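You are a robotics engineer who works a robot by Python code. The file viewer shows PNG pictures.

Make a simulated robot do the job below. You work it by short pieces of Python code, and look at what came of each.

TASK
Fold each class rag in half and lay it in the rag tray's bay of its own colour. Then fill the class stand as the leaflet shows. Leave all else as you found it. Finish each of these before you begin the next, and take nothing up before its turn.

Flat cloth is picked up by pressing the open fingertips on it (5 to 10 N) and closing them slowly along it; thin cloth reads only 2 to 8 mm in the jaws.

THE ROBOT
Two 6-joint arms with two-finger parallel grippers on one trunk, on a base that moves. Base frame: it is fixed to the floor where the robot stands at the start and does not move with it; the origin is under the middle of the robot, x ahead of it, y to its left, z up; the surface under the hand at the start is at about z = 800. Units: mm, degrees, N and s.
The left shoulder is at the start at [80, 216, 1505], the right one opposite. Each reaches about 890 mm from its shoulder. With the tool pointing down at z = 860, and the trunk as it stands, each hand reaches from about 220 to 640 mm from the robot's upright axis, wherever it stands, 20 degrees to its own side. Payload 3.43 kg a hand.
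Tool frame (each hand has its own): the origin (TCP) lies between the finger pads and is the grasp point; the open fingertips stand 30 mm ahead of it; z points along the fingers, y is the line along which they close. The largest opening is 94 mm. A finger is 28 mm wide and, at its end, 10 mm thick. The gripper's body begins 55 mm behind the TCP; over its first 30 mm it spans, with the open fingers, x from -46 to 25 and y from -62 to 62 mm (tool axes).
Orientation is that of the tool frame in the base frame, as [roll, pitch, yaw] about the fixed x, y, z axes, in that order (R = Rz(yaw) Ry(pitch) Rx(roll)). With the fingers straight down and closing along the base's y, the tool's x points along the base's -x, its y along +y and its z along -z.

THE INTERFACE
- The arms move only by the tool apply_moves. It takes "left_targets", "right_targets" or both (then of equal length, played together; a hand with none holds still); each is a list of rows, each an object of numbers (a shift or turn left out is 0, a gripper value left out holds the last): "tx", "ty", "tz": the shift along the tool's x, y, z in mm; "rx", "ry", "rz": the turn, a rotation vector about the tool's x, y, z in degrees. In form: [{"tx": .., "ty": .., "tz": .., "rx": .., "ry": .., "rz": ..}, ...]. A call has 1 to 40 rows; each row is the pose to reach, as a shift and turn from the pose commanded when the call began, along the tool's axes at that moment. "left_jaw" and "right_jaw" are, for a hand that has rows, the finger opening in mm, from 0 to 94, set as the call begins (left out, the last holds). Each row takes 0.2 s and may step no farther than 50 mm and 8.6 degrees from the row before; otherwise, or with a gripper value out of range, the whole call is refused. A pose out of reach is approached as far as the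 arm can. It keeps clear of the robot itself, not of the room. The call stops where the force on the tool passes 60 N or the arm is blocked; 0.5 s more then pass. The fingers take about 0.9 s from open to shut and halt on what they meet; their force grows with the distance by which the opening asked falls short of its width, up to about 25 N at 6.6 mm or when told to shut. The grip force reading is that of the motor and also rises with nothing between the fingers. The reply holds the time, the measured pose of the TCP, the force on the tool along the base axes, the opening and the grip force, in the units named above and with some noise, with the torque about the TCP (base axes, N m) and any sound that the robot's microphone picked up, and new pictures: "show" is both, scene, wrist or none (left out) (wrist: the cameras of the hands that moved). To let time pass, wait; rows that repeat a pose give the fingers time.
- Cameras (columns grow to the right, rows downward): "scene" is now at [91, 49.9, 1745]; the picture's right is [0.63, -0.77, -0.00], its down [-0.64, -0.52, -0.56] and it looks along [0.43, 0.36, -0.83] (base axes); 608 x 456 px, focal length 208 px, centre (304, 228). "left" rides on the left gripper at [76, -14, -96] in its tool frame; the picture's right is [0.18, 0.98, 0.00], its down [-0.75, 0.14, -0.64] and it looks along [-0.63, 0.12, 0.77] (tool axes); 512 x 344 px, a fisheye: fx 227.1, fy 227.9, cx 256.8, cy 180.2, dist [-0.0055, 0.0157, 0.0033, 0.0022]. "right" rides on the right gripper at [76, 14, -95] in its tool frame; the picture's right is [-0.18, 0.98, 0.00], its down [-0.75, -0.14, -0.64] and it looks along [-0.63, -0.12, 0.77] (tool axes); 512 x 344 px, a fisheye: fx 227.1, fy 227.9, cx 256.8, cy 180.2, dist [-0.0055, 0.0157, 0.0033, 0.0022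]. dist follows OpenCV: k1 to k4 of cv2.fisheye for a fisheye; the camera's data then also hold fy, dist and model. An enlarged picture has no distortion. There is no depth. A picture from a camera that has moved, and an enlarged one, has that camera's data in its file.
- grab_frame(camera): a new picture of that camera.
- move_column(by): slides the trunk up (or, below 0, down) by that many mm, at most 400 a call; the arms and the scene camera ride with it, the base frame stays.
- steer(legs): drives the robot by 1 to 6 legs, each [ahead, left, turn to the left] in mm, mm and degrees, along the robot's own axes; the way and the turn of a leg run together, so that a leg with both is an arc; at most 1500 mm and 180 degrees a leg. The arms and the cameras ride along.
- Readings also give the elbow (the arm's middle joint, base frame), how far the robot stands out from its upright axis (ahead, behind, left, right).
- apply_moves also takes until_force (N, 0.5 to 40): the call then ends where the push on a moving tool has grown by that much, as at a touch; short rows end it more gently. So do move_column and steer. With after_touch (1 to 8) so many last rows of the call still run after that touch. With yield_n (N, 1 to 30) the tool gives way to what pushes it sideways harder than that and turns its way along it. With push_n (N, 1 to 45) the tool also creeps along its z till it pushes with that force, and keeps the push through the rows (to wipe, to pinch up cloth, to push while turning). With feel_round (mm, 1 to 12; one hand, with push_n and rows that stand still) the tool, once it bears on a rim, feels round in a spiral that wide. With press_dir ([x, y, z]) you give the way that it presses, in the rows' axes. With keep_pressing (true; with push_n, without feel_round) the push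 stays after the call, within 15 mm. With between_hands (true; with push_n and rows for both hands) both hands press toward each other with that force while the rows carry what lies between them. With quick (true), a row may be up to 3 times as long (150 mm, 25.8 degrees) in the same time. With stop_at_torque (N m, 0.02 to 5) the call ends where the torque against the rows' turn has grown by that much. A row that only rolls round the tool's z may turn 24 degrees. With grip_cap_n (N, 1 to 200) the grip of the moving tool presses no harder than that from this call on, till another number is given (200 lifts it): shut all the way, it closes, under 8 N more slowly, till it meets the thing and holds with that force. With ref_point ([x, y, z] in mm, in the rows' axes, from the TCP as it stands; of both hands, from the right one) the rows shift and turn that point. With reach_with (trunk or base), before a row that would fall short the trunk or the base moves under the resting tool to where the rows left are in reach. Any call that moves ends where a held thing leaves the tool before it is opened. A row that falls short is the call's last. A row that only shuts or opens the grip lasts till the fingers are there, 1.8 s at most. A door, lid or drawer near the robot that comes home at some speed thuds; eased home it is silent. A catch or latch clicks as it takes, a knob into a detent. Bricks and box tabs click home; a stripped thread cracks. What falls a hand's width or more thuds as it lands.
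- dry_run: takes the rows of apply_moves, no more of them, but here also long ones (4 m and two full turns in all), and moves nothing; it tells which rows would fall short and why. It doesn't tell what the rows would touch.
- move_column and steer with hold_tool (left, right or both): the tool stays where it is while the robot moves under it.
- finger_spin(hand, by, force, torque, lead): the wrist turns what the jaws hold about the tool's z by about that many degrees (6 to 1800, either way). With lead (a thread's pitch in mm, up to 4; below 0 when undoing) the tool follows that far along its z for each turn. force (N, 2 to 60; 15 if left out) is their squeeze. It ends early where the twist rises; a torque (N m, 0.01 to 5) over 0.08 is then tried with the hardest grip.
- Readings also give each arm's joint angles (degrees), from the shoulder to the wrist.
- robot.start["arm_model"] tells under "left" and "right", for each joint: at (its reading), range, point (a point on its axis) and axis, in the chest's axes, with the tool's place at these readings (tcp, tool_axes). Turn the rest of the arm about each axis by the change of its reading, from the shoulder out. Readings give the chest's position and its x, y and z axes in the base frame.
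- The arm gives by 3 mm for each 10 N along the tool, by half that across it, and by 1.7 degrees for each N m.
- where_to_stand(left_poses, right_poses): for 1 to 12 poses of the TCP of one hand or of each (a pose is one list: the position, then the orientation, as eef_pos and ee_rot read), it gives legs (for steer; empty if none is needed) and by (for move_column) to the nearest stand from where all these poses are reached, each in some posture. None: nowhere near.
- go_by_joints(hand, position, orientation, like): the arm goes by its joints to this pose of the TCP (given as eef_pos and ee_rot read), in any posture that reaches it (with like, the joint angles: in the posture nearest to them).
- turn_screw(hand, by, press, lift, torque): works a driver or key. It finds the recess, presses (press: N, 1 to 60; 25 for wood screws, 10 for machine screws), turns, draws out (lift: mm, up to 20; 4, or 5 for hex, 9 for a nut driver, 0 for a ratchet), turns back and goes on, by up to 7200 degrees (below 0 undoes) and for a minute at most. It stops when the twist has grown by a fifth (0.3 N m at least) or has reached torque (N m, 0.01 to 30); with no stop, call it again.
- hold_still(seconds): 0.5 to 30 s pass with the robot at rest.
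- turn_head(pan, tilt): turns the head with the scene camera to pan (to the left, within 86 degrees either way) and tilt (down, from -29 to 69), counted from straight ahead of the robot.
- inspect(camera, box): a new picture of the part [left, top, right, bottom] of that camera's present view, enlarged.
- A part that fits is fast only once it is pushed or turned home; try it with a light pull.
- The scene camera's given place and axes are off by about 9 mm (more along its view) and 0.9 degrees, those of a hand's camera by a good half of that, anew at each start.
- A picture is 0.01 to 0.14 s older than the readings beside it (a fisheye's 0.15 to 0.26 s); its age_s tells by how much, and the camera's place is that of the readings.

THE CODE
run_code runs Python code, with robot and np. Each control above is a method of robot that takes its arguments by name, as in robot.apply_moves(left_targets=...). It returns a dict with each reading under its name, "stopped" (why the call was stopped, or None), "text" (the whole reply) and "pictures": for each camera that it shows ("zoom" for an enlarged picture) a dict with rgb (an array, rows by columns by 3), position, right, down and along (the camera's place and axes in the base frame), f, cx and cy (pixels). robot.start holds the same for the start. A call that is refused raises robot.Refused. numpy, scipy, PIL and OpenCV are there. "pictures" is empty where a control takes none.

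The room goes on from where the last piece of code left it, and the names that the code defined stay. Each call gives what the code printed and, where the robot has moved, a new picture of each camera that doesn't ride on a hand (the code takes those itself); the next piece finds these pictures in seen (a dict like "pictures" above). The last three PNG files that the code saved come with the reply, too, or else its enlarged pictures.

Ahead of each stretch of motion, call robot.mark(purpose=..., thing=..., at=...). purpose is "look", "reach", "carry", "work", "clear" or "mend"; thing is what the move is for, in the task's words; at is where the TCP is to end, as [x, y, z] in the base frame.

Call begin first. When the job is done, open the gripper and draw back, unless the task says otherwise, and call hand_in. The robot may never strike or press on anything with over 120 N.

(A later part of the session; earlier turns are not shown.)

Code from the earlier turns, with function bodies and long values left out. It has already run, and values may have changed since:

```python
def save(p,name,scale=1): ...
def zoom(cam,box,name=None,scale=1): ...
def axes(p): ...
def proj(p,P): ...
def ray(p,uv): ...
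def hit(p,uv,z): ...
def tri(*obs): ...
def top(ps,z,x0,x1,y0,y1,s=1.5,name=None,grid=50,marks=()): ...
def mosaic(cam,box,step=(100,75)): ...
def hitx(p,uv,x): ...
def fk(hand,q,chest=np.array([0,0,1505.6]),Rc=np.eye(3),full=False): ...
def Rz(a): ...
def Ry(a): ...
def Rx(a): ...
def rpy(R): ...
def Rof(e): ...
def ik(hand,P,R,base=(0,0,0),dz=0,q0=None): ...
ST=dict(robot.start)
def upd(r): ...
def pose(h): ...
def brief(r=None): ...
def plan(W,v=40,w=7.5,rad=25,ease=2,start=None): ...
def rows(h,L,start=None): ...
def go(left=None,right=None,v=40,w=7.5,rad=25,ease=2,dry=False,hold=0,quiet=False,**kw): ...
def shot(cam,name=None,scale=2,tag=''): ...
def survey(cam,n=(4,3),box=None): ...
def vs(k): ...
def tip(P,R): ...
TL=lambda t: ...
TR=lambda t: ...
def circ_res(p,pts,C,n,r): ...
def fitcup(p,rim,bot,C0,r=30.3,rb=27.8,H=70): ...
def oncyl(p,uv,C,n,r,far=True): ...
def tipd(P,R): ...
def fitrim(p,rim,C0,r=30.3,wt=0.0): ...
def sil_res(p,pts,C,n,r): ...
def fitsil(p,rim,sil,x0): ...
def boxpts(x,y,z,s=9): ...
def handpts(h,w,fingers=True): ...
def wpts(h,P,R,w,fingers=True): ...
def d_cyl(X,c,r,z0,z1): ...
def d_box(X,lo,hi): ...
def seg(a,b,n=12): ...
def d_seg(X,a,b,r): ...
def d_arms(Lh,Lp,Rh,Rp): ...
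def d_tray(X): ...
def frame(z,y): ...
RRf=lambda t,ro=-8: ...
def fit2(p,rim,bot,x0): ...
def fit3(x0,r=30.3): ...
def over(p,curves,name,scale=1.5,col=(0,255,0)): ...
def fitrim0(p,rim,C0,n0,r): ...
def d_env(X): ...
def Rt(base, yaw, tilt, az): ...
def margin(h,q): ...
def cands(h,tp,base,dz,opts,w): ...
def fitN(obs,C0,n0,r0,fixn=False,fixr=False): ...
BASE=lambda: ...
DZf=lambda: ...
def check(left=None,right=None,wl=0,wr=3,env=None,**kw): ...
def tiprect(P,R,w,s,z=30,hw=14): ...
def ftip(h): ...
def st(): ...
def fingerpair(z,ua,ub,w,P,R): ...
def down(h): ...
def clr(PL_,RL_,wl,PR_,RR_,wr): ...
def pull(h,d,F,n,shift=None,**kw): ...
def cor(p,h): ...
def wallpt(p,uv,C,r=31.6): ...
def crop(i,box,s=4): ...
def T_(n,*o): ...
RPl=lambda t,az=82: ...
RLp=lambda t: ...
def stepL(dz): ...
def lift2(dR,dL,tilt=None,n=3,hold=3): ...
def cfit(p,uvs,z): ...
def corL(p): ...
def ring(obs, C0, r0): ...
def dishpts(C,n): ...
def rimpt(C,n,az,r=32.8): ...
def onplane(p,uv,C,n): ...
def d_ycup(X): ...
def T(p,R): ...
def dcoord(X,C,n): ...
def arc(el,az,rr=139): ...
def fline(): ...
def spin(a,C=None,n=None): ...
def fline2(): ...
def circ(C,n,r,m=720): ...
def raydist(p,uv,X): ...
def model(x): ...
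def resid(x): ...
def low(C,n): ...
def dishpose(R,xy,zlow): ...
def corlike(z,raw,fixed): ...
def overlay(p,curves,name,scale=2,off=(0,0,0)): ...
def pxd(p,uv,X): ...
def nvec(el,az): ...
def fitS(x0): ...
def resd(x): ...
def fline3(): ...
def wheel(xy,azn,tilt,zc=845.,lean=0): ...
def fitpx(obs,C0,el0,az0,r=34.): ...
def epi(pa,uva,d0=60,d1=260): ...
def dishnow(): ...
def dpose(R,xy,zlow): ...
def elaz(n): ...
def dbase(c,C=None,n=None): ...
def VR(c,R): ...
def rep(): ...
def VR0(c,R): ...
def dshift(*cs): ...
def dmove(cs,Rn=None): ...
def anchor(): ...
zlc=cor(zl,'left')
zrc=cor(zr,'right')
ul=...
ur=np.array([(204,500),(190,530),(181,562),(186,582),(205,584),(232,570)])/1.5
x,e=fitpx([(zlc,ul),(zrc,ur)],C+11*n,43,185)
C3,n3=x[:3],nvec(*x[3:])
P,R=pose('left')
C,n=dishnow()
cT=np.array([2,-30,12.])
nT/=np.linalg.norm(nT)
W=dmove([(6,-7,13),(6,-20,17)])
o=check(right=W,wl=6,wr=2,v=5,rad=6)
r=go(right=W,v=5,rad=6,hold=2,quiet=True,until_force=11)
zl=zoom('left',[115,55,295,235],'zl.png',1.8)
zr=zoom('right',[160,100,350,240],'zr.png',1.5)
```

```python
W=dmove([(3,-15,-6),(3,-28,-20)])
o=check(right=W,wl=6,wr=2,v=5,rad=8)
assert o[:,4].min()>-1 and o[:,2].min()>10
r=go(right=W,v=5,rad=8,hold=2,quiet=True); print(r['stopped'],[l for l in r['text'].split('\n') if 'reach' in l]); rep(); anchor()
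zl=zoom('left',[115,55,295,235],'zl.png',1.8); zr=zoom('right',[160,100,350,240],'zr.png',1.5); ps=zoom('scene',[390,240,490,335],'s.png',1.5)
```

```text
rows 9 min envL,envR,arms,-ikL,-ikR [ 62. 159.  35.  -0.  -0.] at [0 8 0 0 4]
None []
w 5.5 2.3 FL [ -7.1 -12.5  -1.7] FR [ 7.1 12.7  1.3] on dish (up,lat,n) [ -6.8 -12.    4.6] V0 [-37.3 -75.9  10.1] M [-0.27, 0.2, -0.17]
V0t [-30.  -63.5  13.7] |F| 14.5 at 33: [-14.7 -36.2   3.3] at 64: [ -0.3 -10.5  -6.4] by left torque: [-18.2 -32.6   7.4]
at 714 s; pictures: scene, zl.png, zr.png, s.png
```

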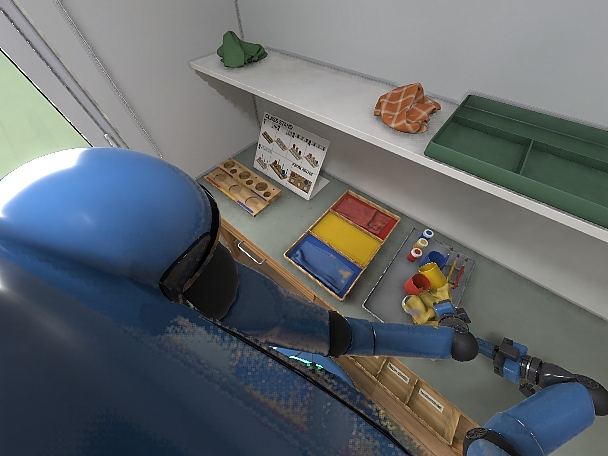

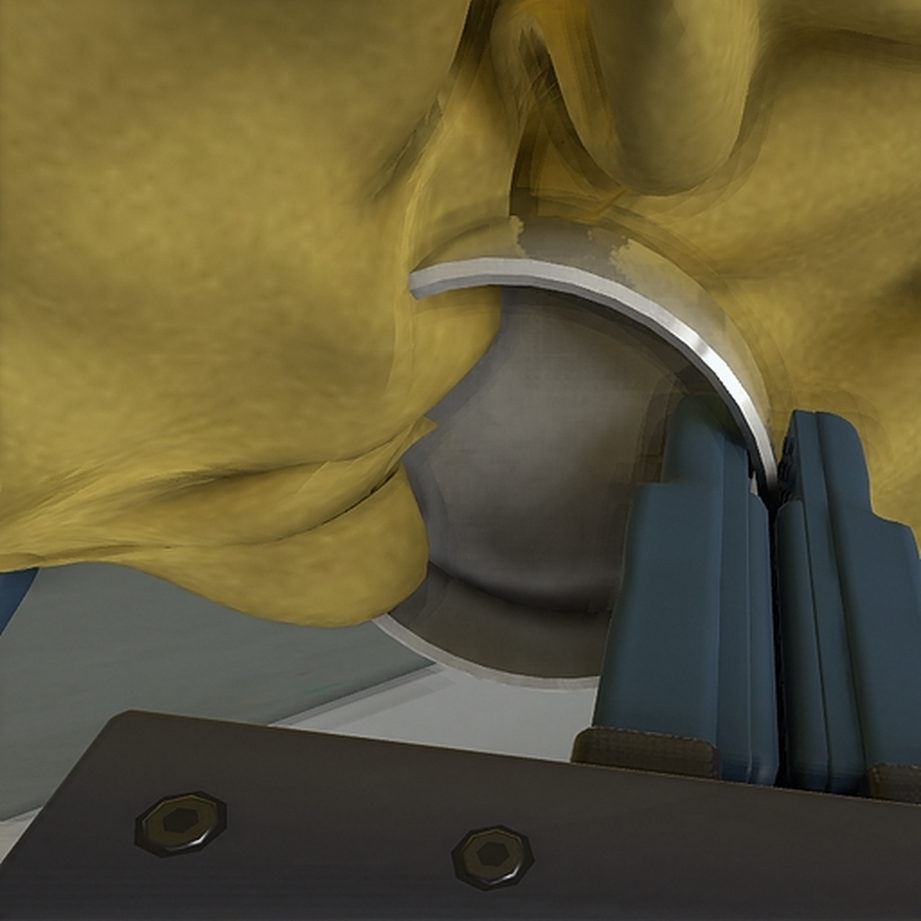

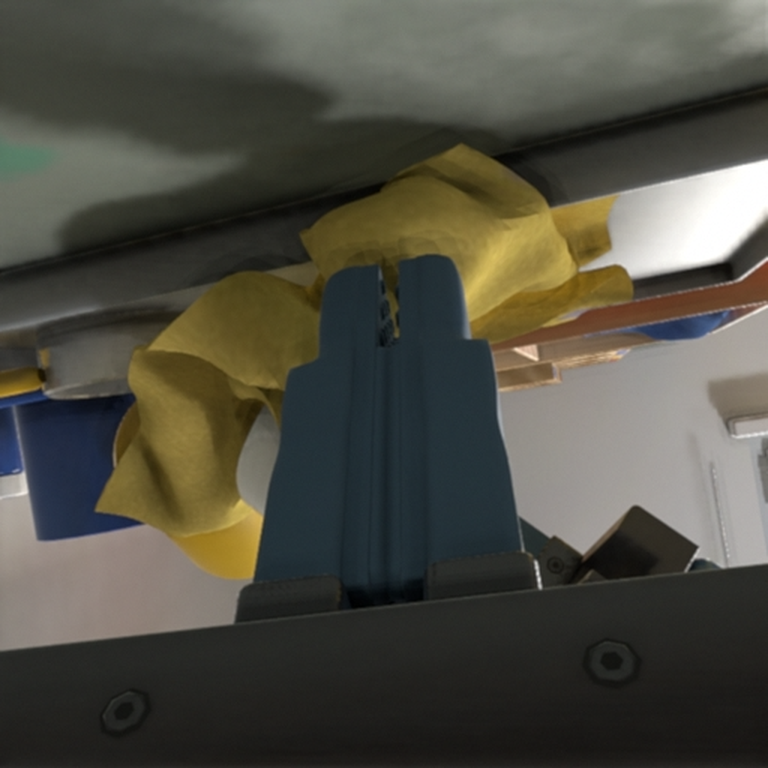

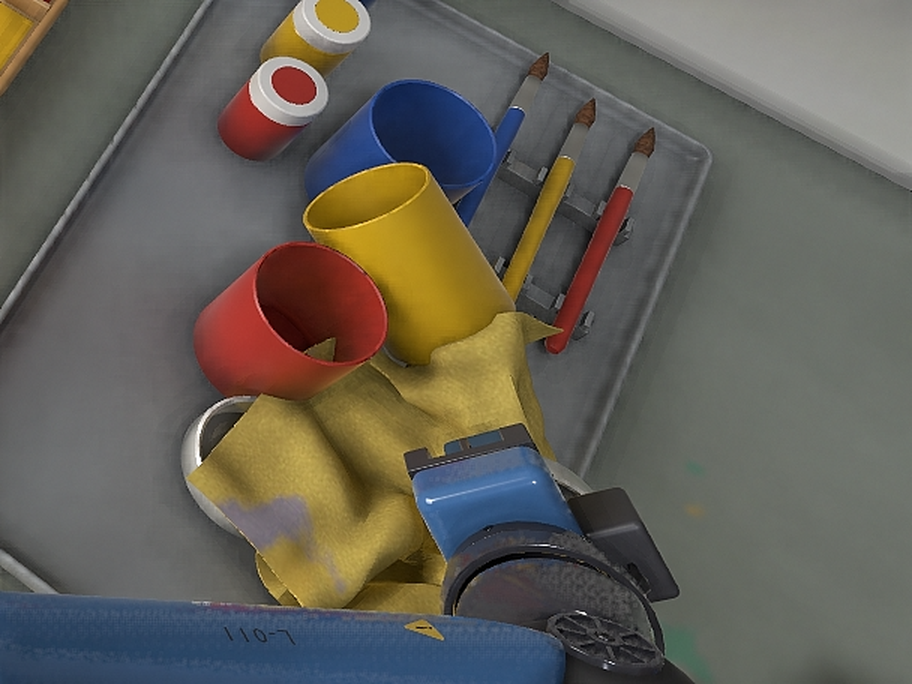

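```python
cur=np.array((-35,-72.5,17))
W=dmove([np.array(c)-cur for c in [(-37,-56,31),(-40,-44,40),(-45,-57,37),(-51,-66,25)]])
o=check(right=W,wl=6,wr=2,v=6,rad=4)
assert o[:,4].min()>-1 and o[:,2].min()>10
r=go(right=W,v=6,rad=4,hold=2,quiet=True); print(r['stopped'],[l for l in r['text'].split('\n') if 'reach' in l]); rep(); anchor()
zl=zoom('left',[115,55,295,235],'zl.png',1.8); zr=zoom('right',[160,100,350,240],'zr.png',1.5)
```

```text
rows 14 min envL,envR,arms,-ikL,-ikR [ 63. 158.  32.  -0.  -0.] at [0 0 7 0 7]
None []
w 5.8 2.3 FL [-12.8 -14.1  -4. ] FR [13.1 13.8  2.8] on dish (up,lat,n) [-12.2 -13.1   7.1] V0 [-46.5 -68.2  14.4] M [-0.32, 0.37, -0.38]
V0t [-39.2 -55.8  18.1] |F| 19.3 at 33: [-18.3 -33.4   5.9] at 64: [  1.3 -12.3  -5.5] by left torque: [-24.4 -28.5   4.7]
at 719 s; pictures: scene, zl.png, zr.png
```

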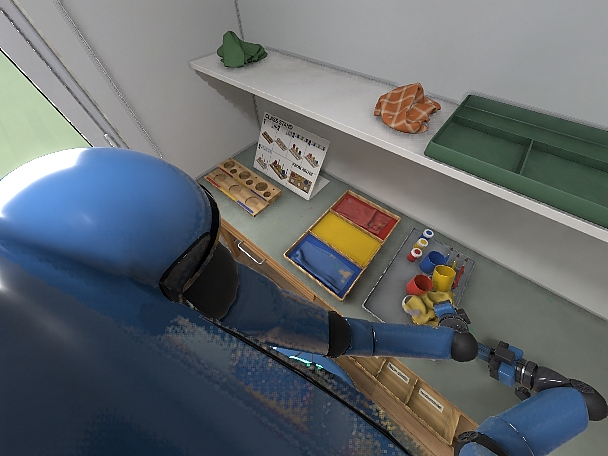

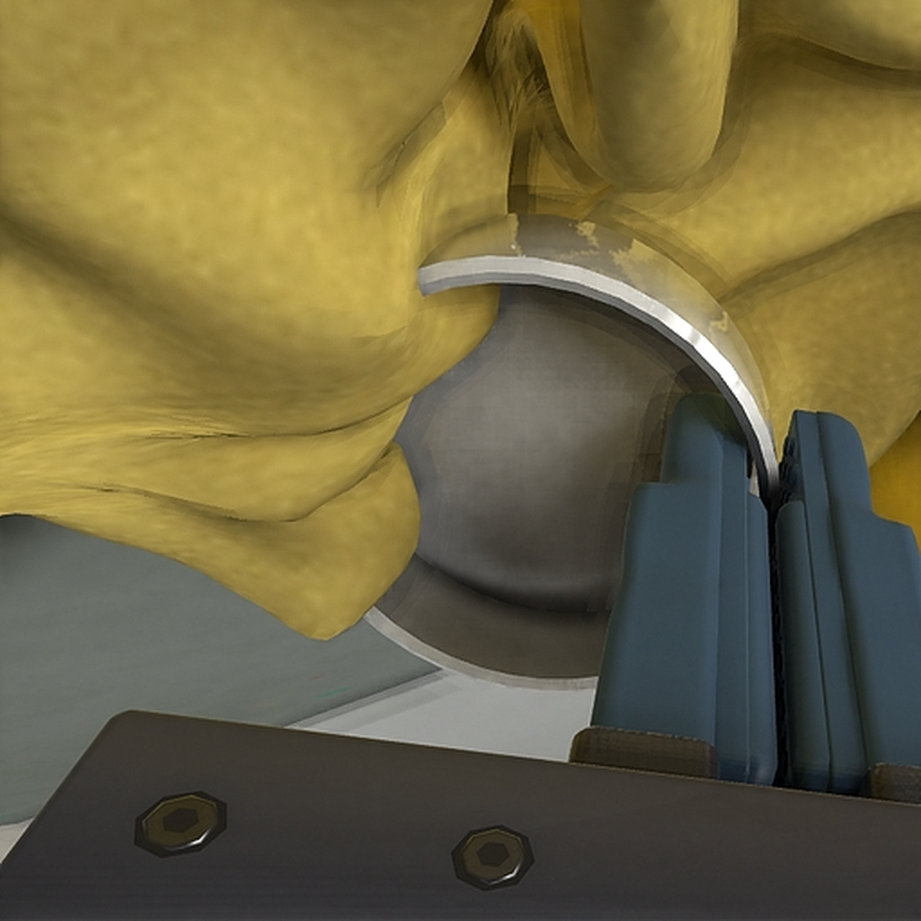

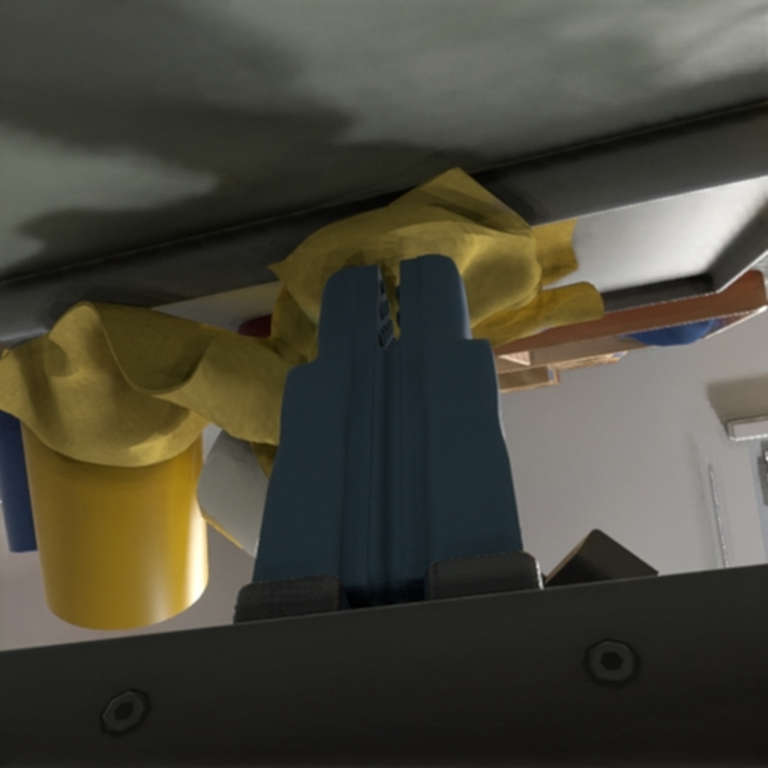

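```python
cur=np.array((-39.2,-55.8,18.1))+0.75*np.array((-12.2,-13.1,7.1))
W=dmove([np.array(c)-cur for c in [(-44,-42,19),(-53,-17,17),(-50,-20,6),(-46,-26,-3)]])
o=check(right=W,wl=6,wr=2,v=9,rad=5); print(clr(*pose('left'),6,*W[-1],2),(W[-1][0]+30*W[-1][1][:,2]).round())
assert o[:,4].min()>-1 and o[:,2].min()>10
r=go(right=W,v=9,rad=5,hold=2,quiet=True); print(r['stopped'],[l for l in r['text'].split('\n') if 'reach' in l]); rep(); anchor()
zl=zoom('left',[115,55,295,235],'zl.png',1.8); zr=zoom('right',[140,100,350,240],'zr.png',1.5); ps=zoom('scene',[390,240,490,335],'s.png',1.5)
```

```text
rows 11 min envL,envR,arms,-ikL,-ikR [ 65. 133.  14.  -0.  -0.] at [0 8 7 0 3]
{'ik': (0, 0), 'elbow': (64, 67), 'env': (65, 134), 'arms': 21, 'zmin': (850, 808)} [ 508. -387.  819.]
None []
w 5.6 1.9 FL [-0.1 -0.4 -1.3] FR [-0.2 -2.6  5.5] on dish (up,lat,n) [-2.3  1.1 -2.5] V0 [-55.  -40.2  -0.5] M [0.02, 0.04, 0.0]
V0t [-47.6 -27.8   2.8] |F| 3.6 at 33: [-26.2 -37.8  25.9] at 64: [ -6.1 -47.2  47.6] by left torque: [24.4 17.2  2.9]
at 724 s; pictures: scene, zl.png, zr.png, s.png
```

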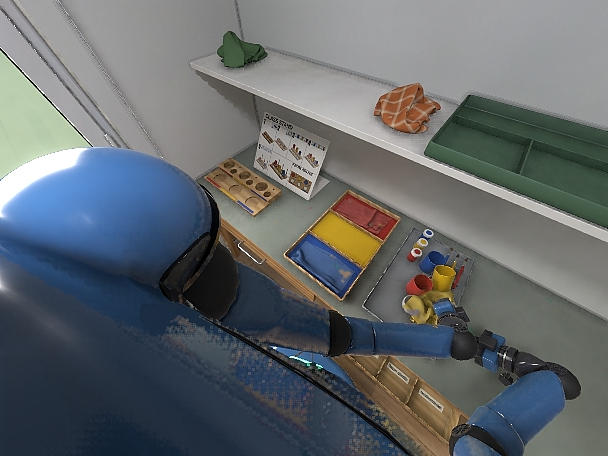

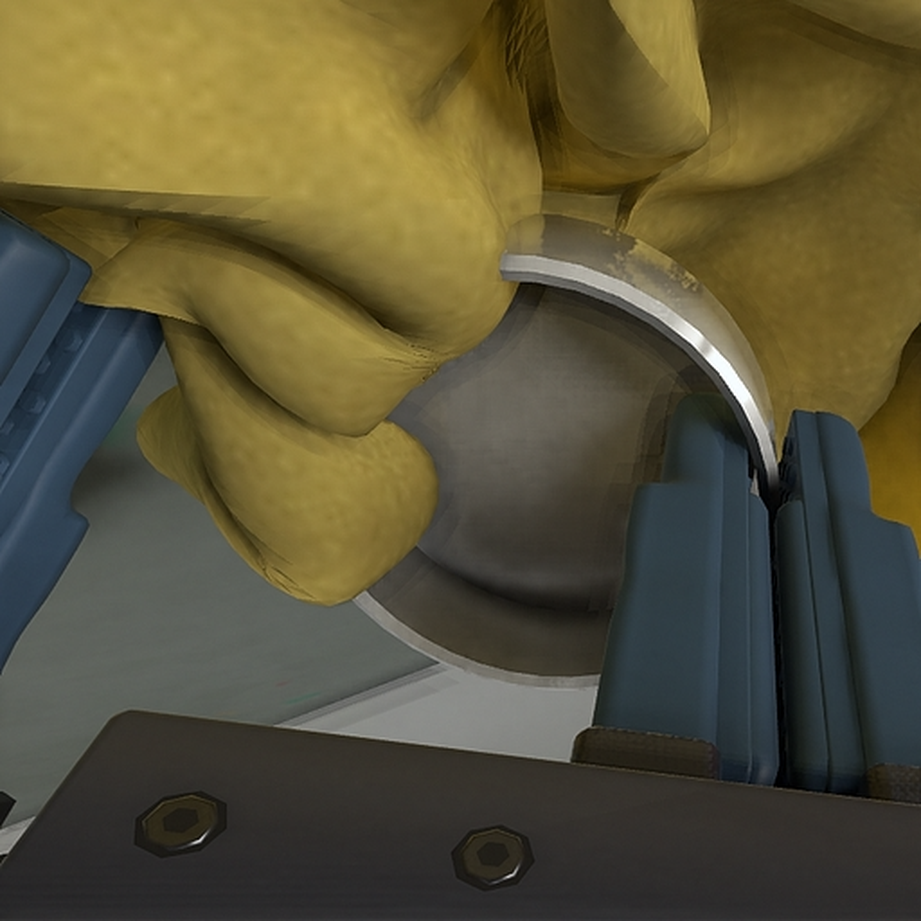

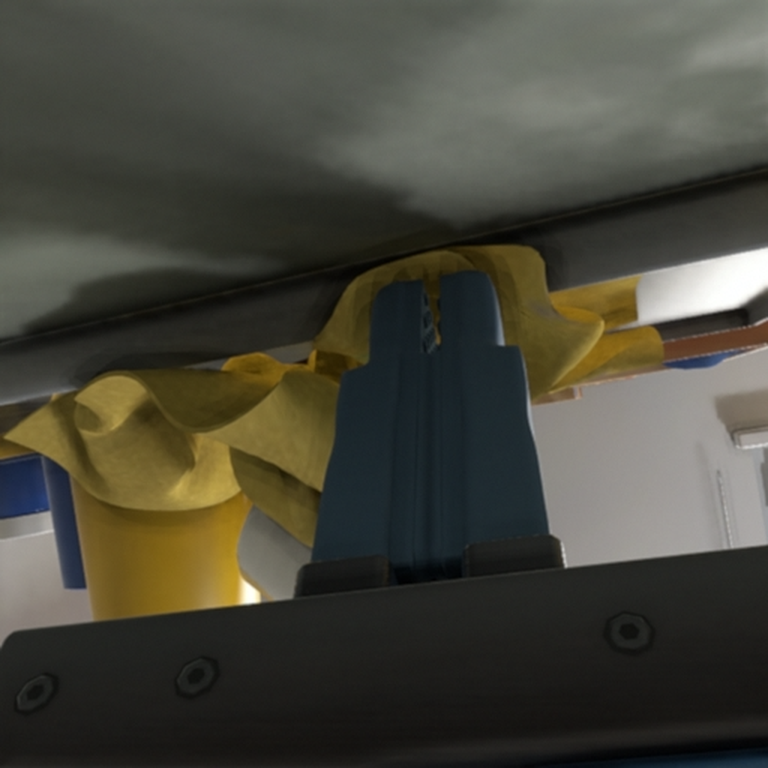

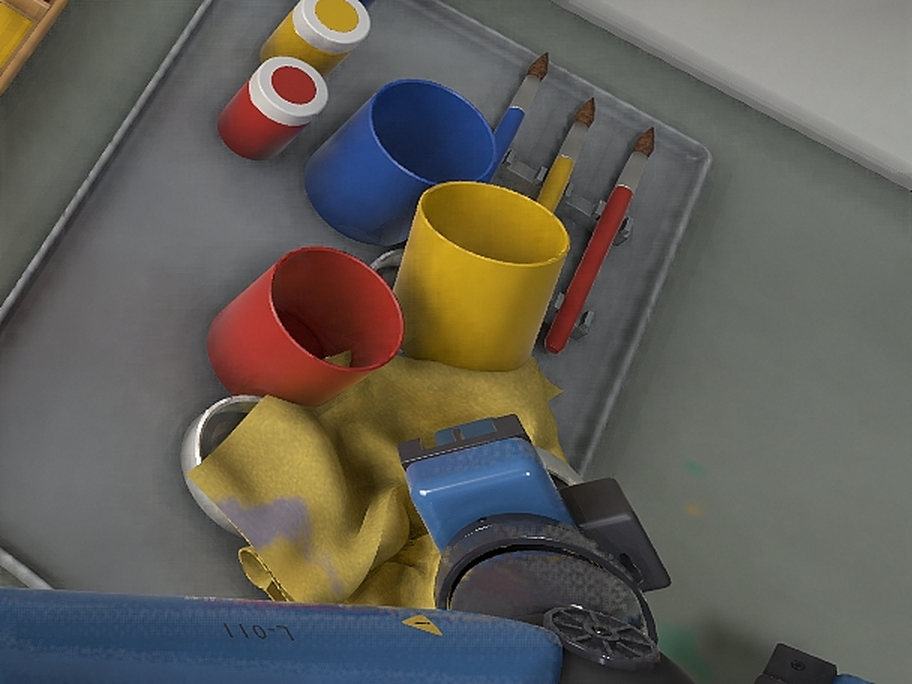

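```python
zl=zoom('left',[135,85,235,185],'zl.png',1.8); zlc=cor(zl,'left'); C,n=dishnow()
overlay(zlc,[(circ(C,n,32.8,72),'red'),(circ(C-17.6*n,n,31.6,72),'blue')]+[([dbase((28.6*np.cos(np.radians(a)),28.6*np.sin(np.radians(a)),z)) for z in range(-15,4,3)],'lime') for a in(-90,-120,-150,-180)],'a.png',1.8)
pl=shot('left','l.png',2)
```

```text
at 724 s; pictures: zl.png, a.png, l.png
```

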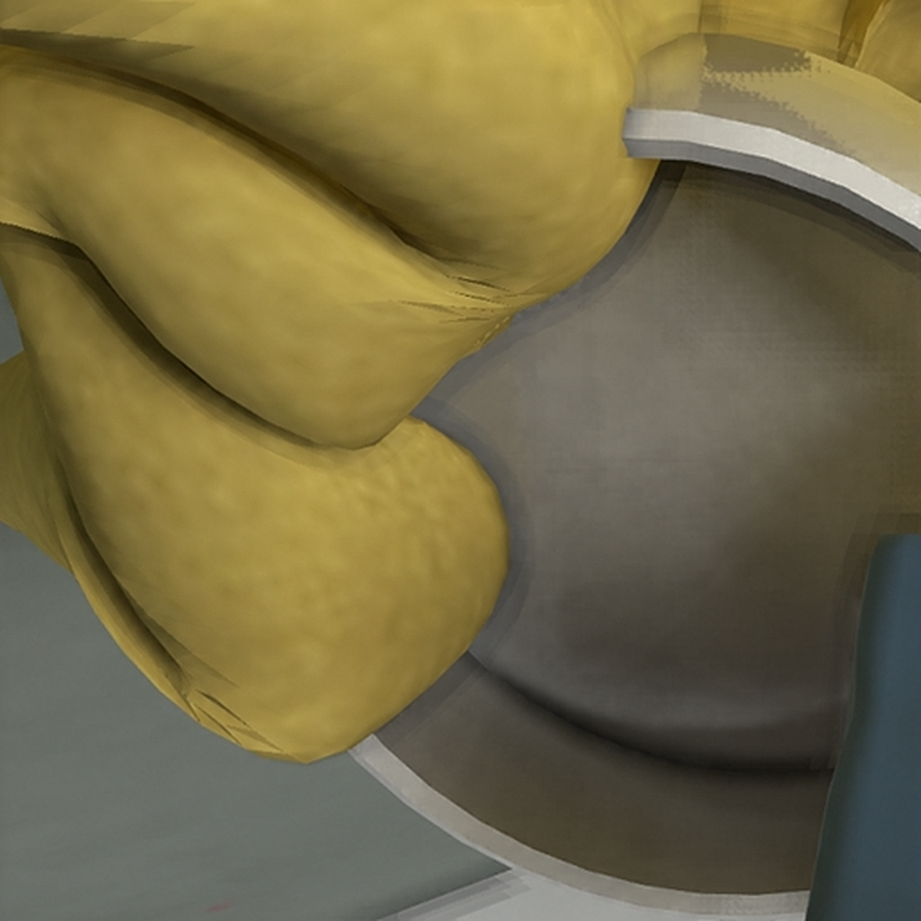

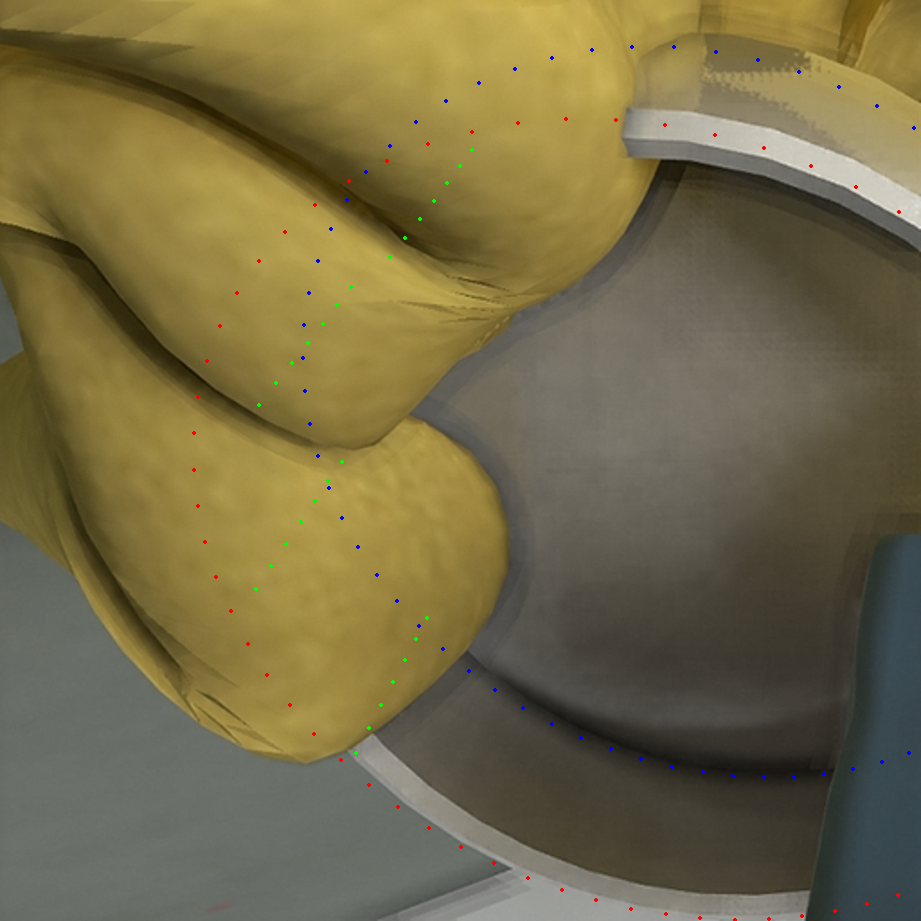

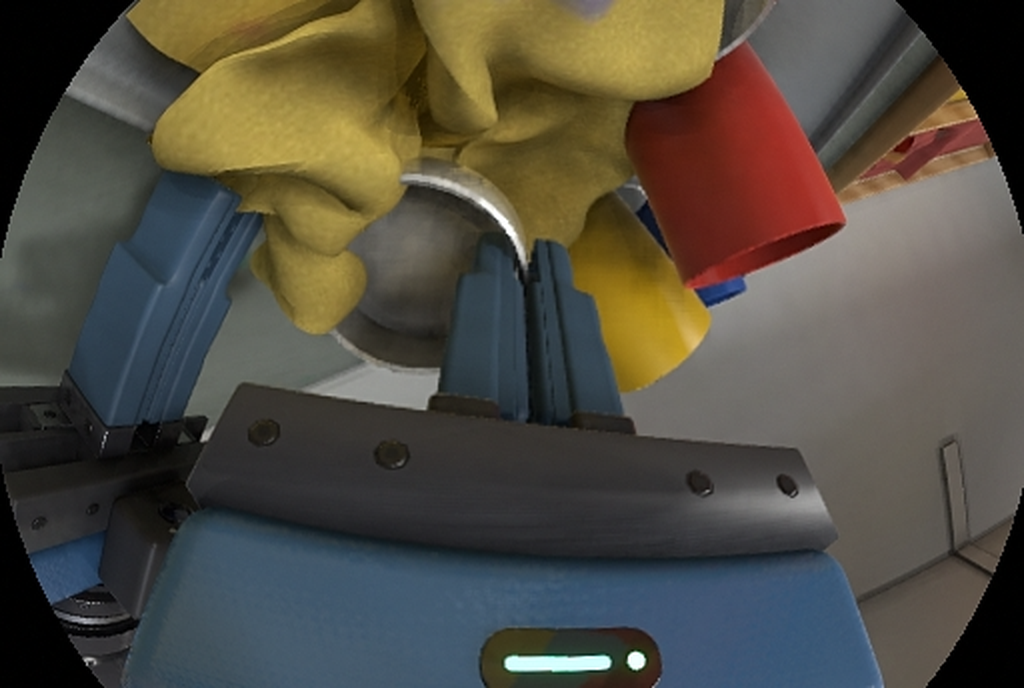

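```python
z_prev=zlc; C,n=dishnow(); P,R=pose('left')
d=dbase((5,20,-1.5),C,n)-C; print(d.round(1))
W=[(P+d,R)]; o=check(left=W,wl=6,wr=2,v=5)
robot.mark(purpose='mend',thing='yellow rag',at=[float(v) for v in (P+d).round()])
r=go(left=W,v=5,hold=2,quiet=True,until_force=3); print(r['stopped'],(pose('left')[0]-P).round(1)); rep(); anchor()
zl=zoom('left',[115,55,295,235],'zl.png',1.8); zr=zoom('right',[140,100,350,240],'zr.png',1.5)
```

```text
[ 2.7 20.3  2.5]
rows 7 min envL,envR,arms,-ikL,-ikR [ 38. 143.  33.  -0.  -0.] at [6 0 0 3 0]
stopped in row 6 (left hand): the force on the tool changed by as much as was asked; the commanded pose now lies on the row's line, as far along as the tool got [ 0.8 12.3  1.9]
w 5.6 1.9 FL [-2.1 -1.6 -2.2] FR [1.4 0.7 2.6] on dish (up,lat,n) [-3.  -1.  -0.4] V0 [-56.  -50.9  -1.3] M [0.01, 0.03, -0.04]
V0t [-48.5 -38.5   2.1] |F| 3.2 at 33: [-17.4 -28.3   6.4] at 64: [ 11.8 -18.7  10.6] by left torque: [-24.1  -2.8  -5.1]
at 726 s; pictures: scene, zl.png, zr.png
```

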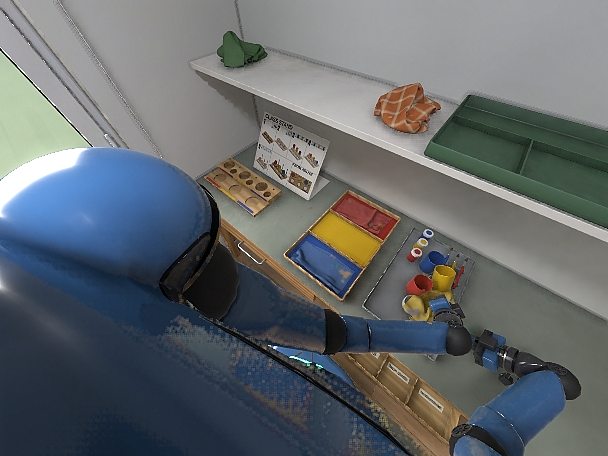

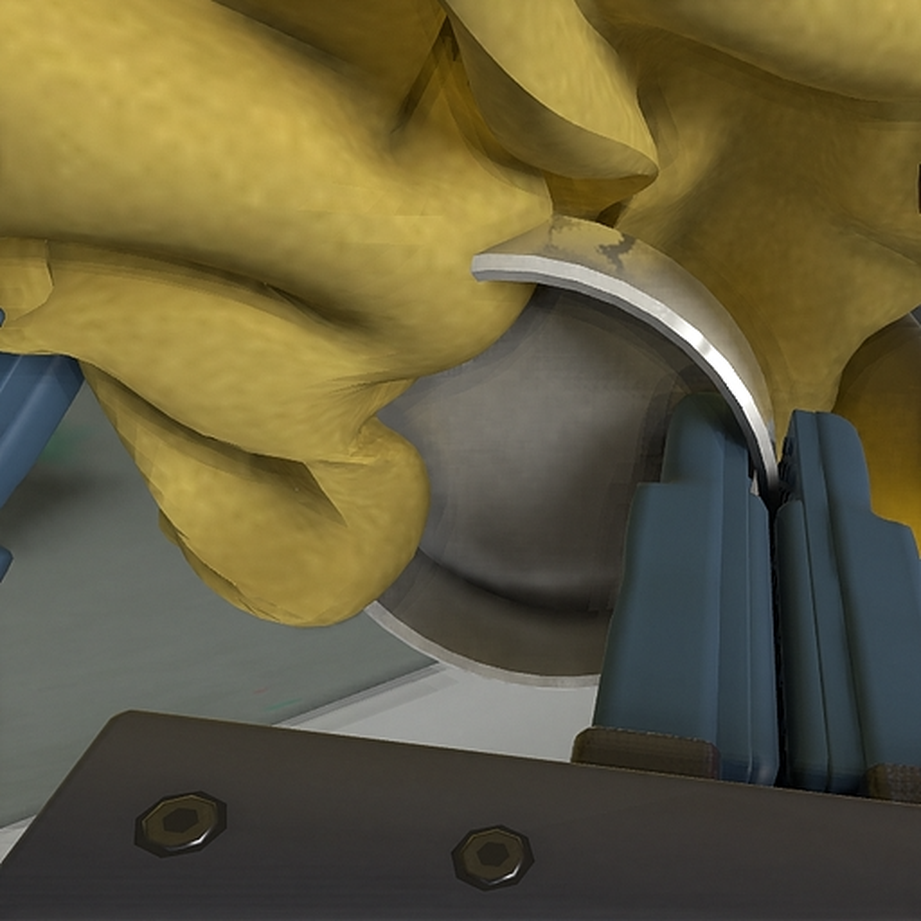

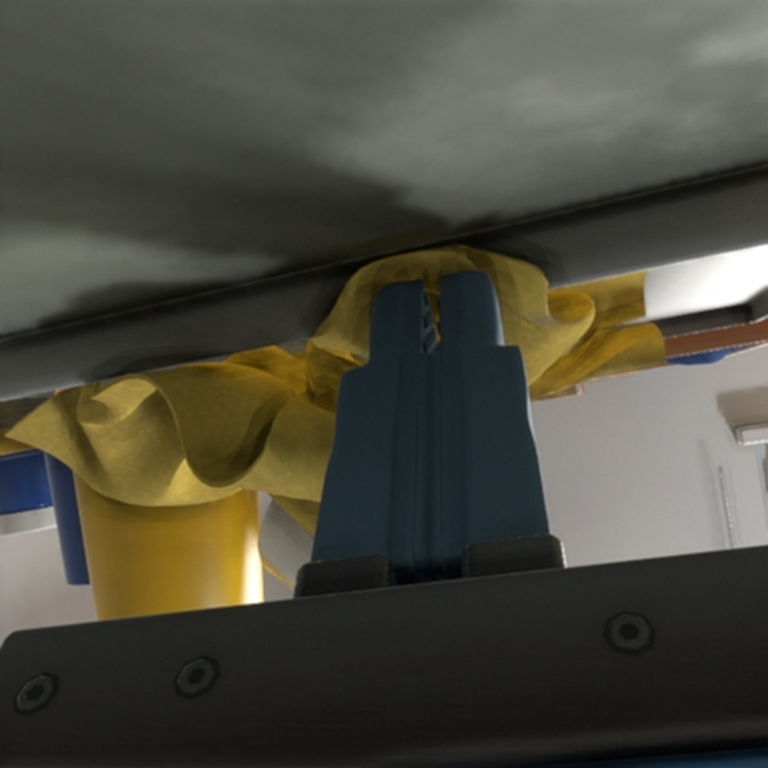

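```python
cur=np.array((-48.5,-38.5,2.1))+np.array((-2,-1,-1))
W=dmove([np.array(c)-cur for c in [(-42,-40,22),(-31,-36,43)]])
o=check(right=W,wl=6,wr=2,v=8,rad=10)
assert o[:,4].min()>-1 and o[:,2].min()>10
r=go(right=W,v=8,rad=10,hold=2,quiet=True); print(r['stopped'],[l for l in r['text'].split('\n') if 'reach' in l]); rep(); anchor()
zl=zoom('left',[115,55,295,235],'zl.png',1.8); zr=zoom('right',[140,100,350,240],'zr.png',1.5)
```

```text
rows 8 min envL,envR,arms,-ikL,-ikR [ 46. 142.  22.  -0.  -0.] at [0 0 7 0 7]
None []
w 6.1 2.7 FL [-8.4 -1.7  4.7] FR [ 8.5  1.7 -5.7] on dish (up,lat,n) [-2.5 -1.1  9.7] V0 [-37.6 -47.4  34.2] M [-0.31, 0.38, -0.36]
V0t [-30.3 -34.9  37.6] |F| 10.1 at 33: [-22.1 -31.4   5.8] at 64: [-14.5 -28.  -24. ] by left torque: [-21.4 -22.6   7. ]
at 729 s; pictures: scene, zl.png, zr.png
```

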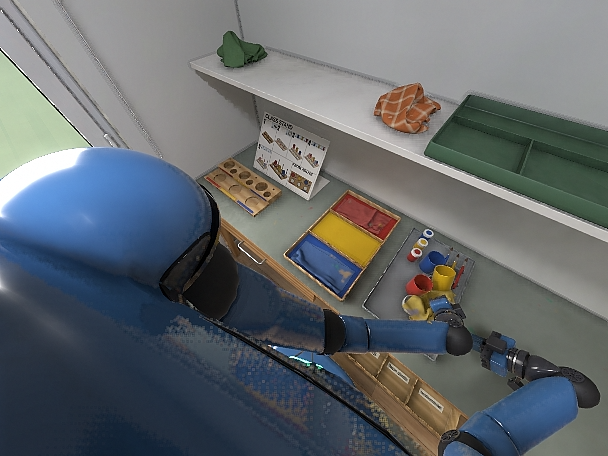

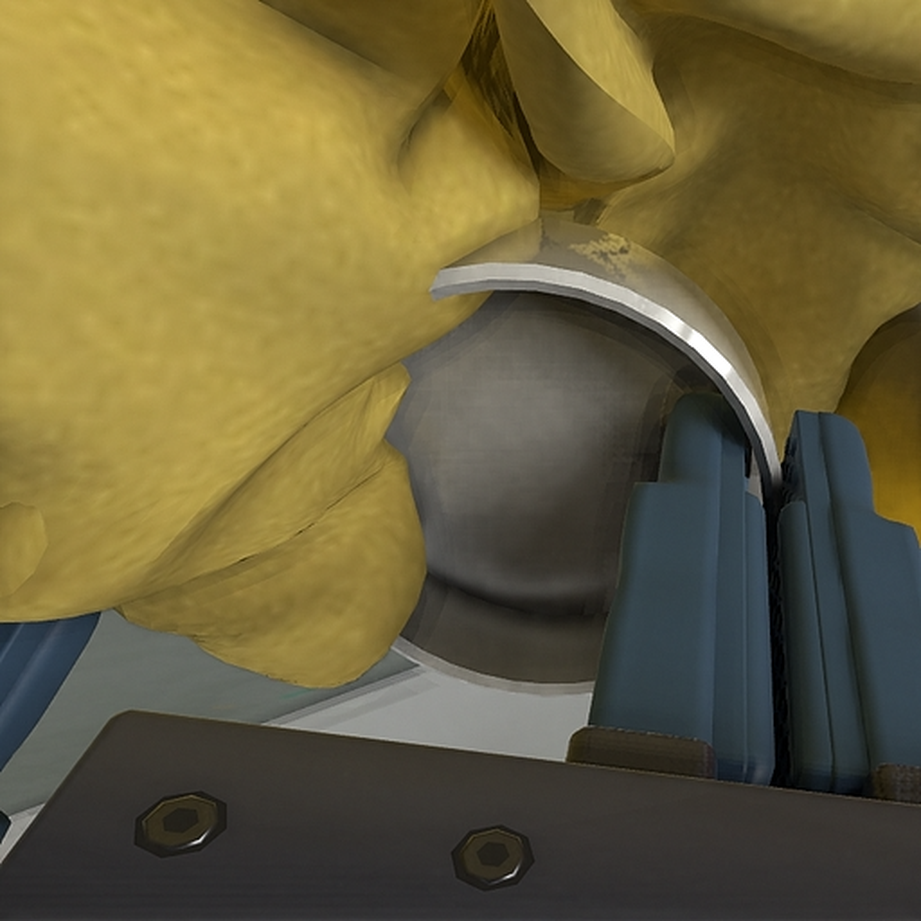

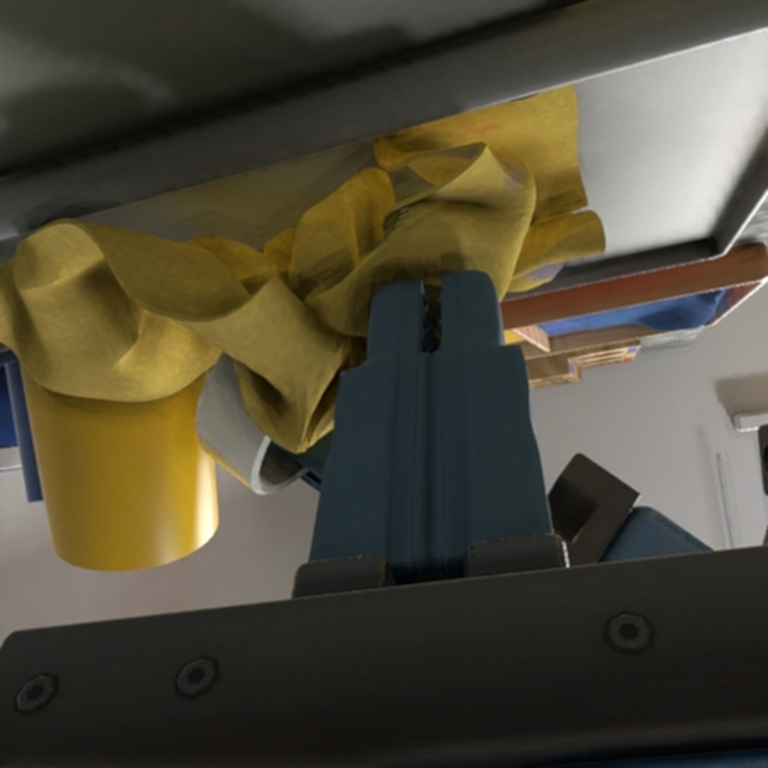

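```python
cur=np.array((-32,-36,45))
W=dmove([np.array(c)-cur for c in [(-44,-53,46),(-57,-71,39)]])
o=check(right=W,wl=6,wr=2,v=5,rad=10)
assert o[:,4].min()>-1 and o[:,2].min()>10
r=go(right=W,v=5,rad=10,hold=2,quiet=True); print(r['stopped'],[l for l in r['text'].split('\n') if 'reach' in l or 'sound' in l]); rep(); anchor()
zl=zoom('left',[115,55,295,235],'zl.png',1.8); zr=zoom('right',[140,100,350,240],'zr.png',1.5)
```

```text
rows 11 min envL,envR,arms,-ikL,-ikR [ 47. 147.  28.  -0.  -0.] at [0 0 0 0 6]
None []
w 6.2 2.2 FL [-14.4 -11.6   0.2] FR [14.6 11.6 -0.3] on dish (up,lat,n) [-10.6 -10.9  10.7] V0 [-53.6 -76.4  25.2] M [-0.4, 0.49, -0.64]
V0t [-46.5 -63.9  28.9] |F| 18.6 at 33: [-27.6 -44.5  10. ] at 64: [ -9.9 -26.4  -7.8] by left torque: [-28.2 -42.8  11.2]
at 732 s; pictures: scene, zl.png, zr.png
```

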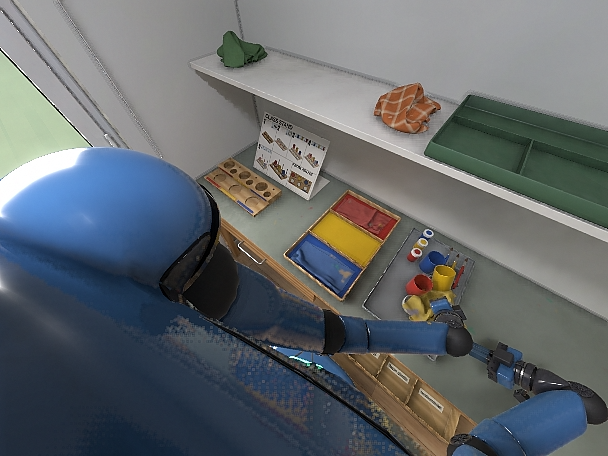

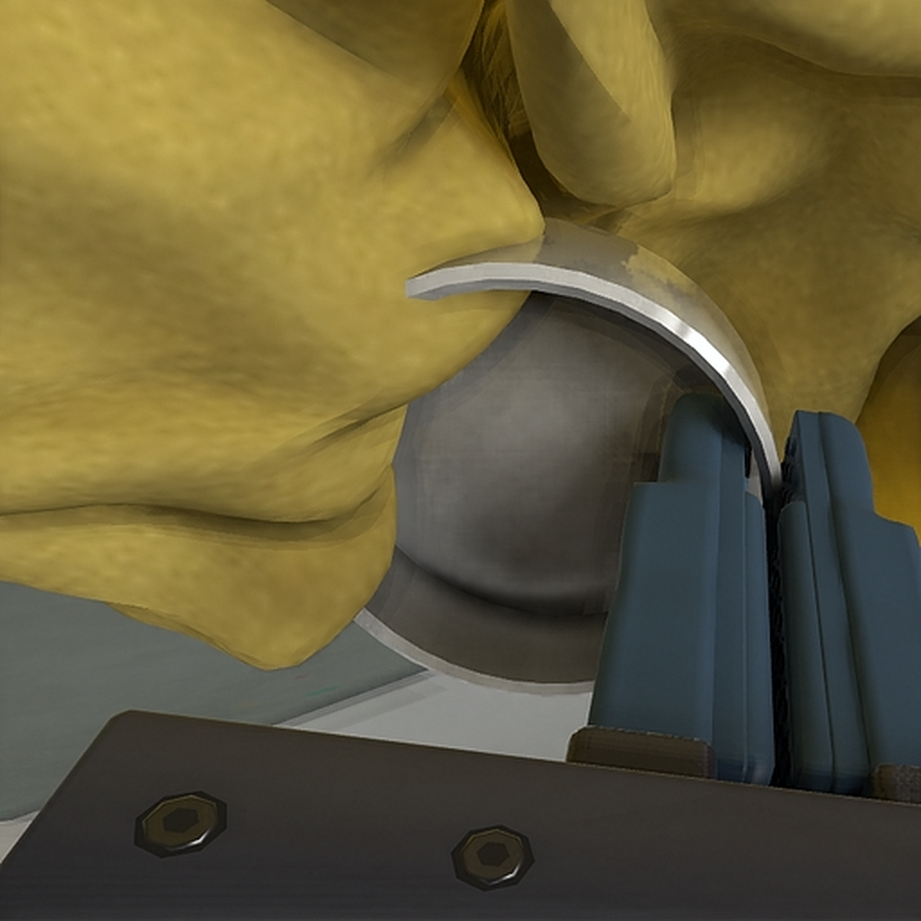

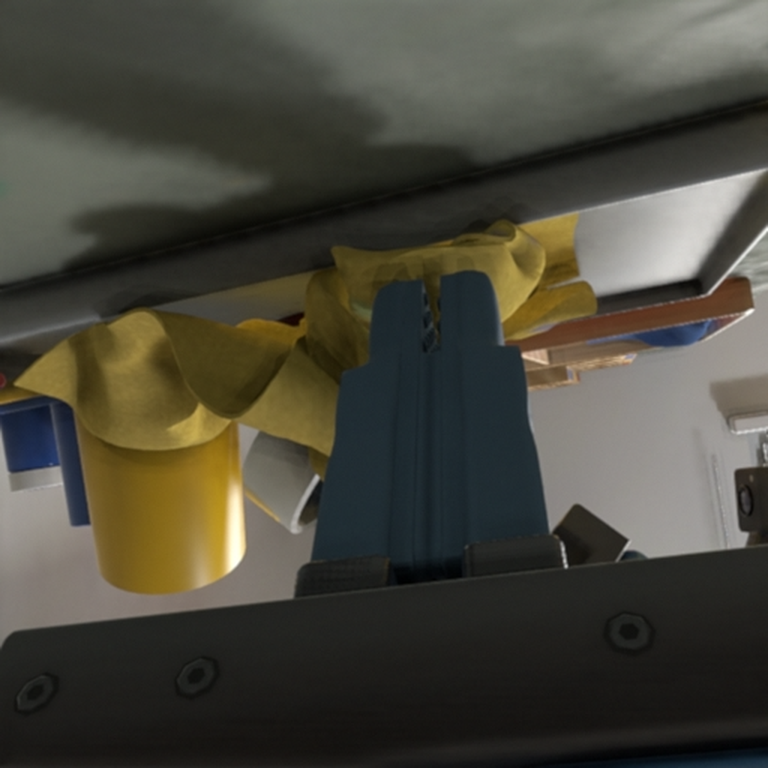

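```python
cur=np.array((-46.5,-63.9,28.9))+0.75*np.array((-10.6,-10.9,10.7))
W=dmove([np.array(c)-cur for c in [(-59,-78,20),(-62,-83,3)]])
o=check(right=W,wl=6,wr=2,v=6,rad=10); print(clr(*pose('left'),6,*W[-1],2),(W[-1][0]+30*W[-1][1][:,2]).round())
assert o[:,4].min()>-1 and o[:,2].min()>10
r=go(right=W,v=6,rad=10,hold=2,quiet=True); print(r['stopped'],[l for l in r['text'].split('\n') if 'reach' in l or 'sound' in l]); rep(); anchor()
zl=zoom('left',[115,55,295,235],'zl.png',1.8); zr=zoom('right',[140,100,350,240],'zr.png',1.5)
```

```text
rows 8 min envL,envR,arms,-ikL,-ikR [ 52. 161.  60.  -0.  -0.] at [0 7 0 0 1]
{'ik': (0, 0), 'elbow': (68, 62), 'env': (52, 161), 'arms': 80, 'zmin': (854, 803)} [ 499. -433.  814.]
None []
w 5.4 1.8 FL [-10.4 -16.9  -8.7] FR [10.2 16.8  7.7] on dish (up,lat,n) [-13.9 -16.1   2. ] V0 [-60.3 -84.8  -2.8] M [-0.21, 0.29, -0.42]
V0t [-53.  -72.5   1. ] |F| 21.4 at 33: [-31.6 -47.6  -2.1] at 64: [-11.4 -24.2  -5. ] by left torque: [-31.8 -47.7  -4.2]
at 735 s; pictures: scene, zl.png, zr.png
```

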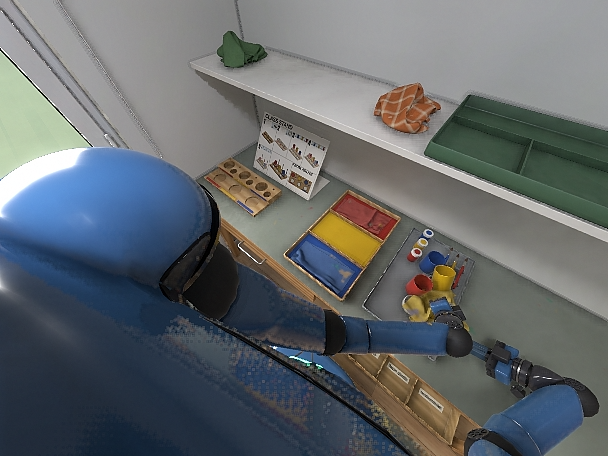

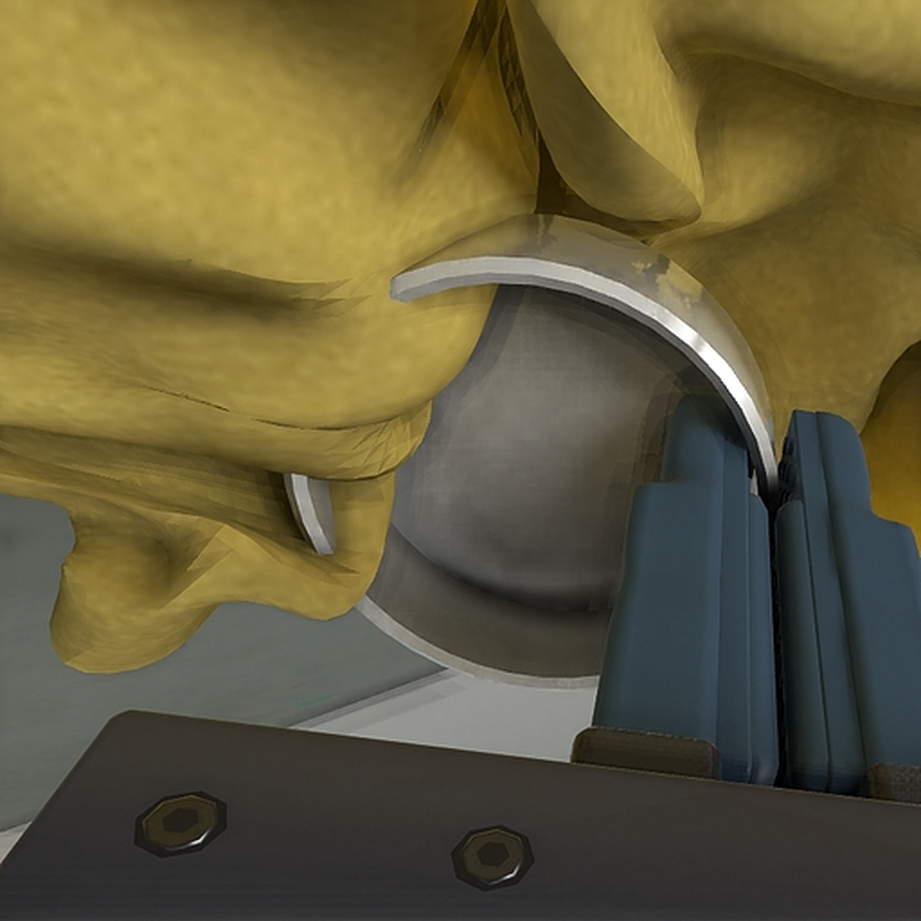

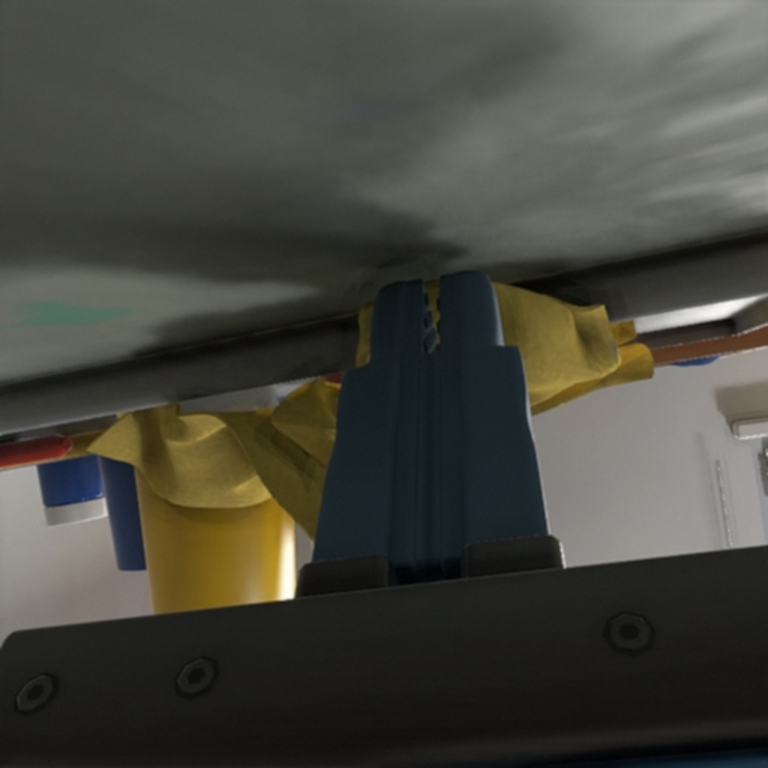

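```python
zl=zoom('left',[110,95,220,205],'zl.png',1.8); zlc=cor(zl,'left'); C,n=dishnow()
P,R=pose('right'); V=P+R@np.array([-14,0,29.]); F=(np.array(ST['right_mean force'])-np.array(ST['left_mean force']))/2; f=F/np.linalg.norm(F)
overlay(zlc,[(circ(C,n,32.8,72),'red'),(circ(C-17.6*n,n,31.6,72),'blue'),([V+f*t for t in range(0,75,5)],'white')]+[([dbase((28.6*np.cos(np.radians(a)),28.6*np.sin(np.radians(a)),z)) for z in range(-15,4,3)],'lime') for a in(-90,-120,-150,-180)],'a.png',1.8)
pl=shot('left','l.png',2); print(C.round(0),elaz(n),low(C,n).round(0))
```

```text
[ 532. -349.  863.] [ 46. 184.] [ 522. -349.  825.]
at 735 s; pictures: zl.png, a.png, l.png
```

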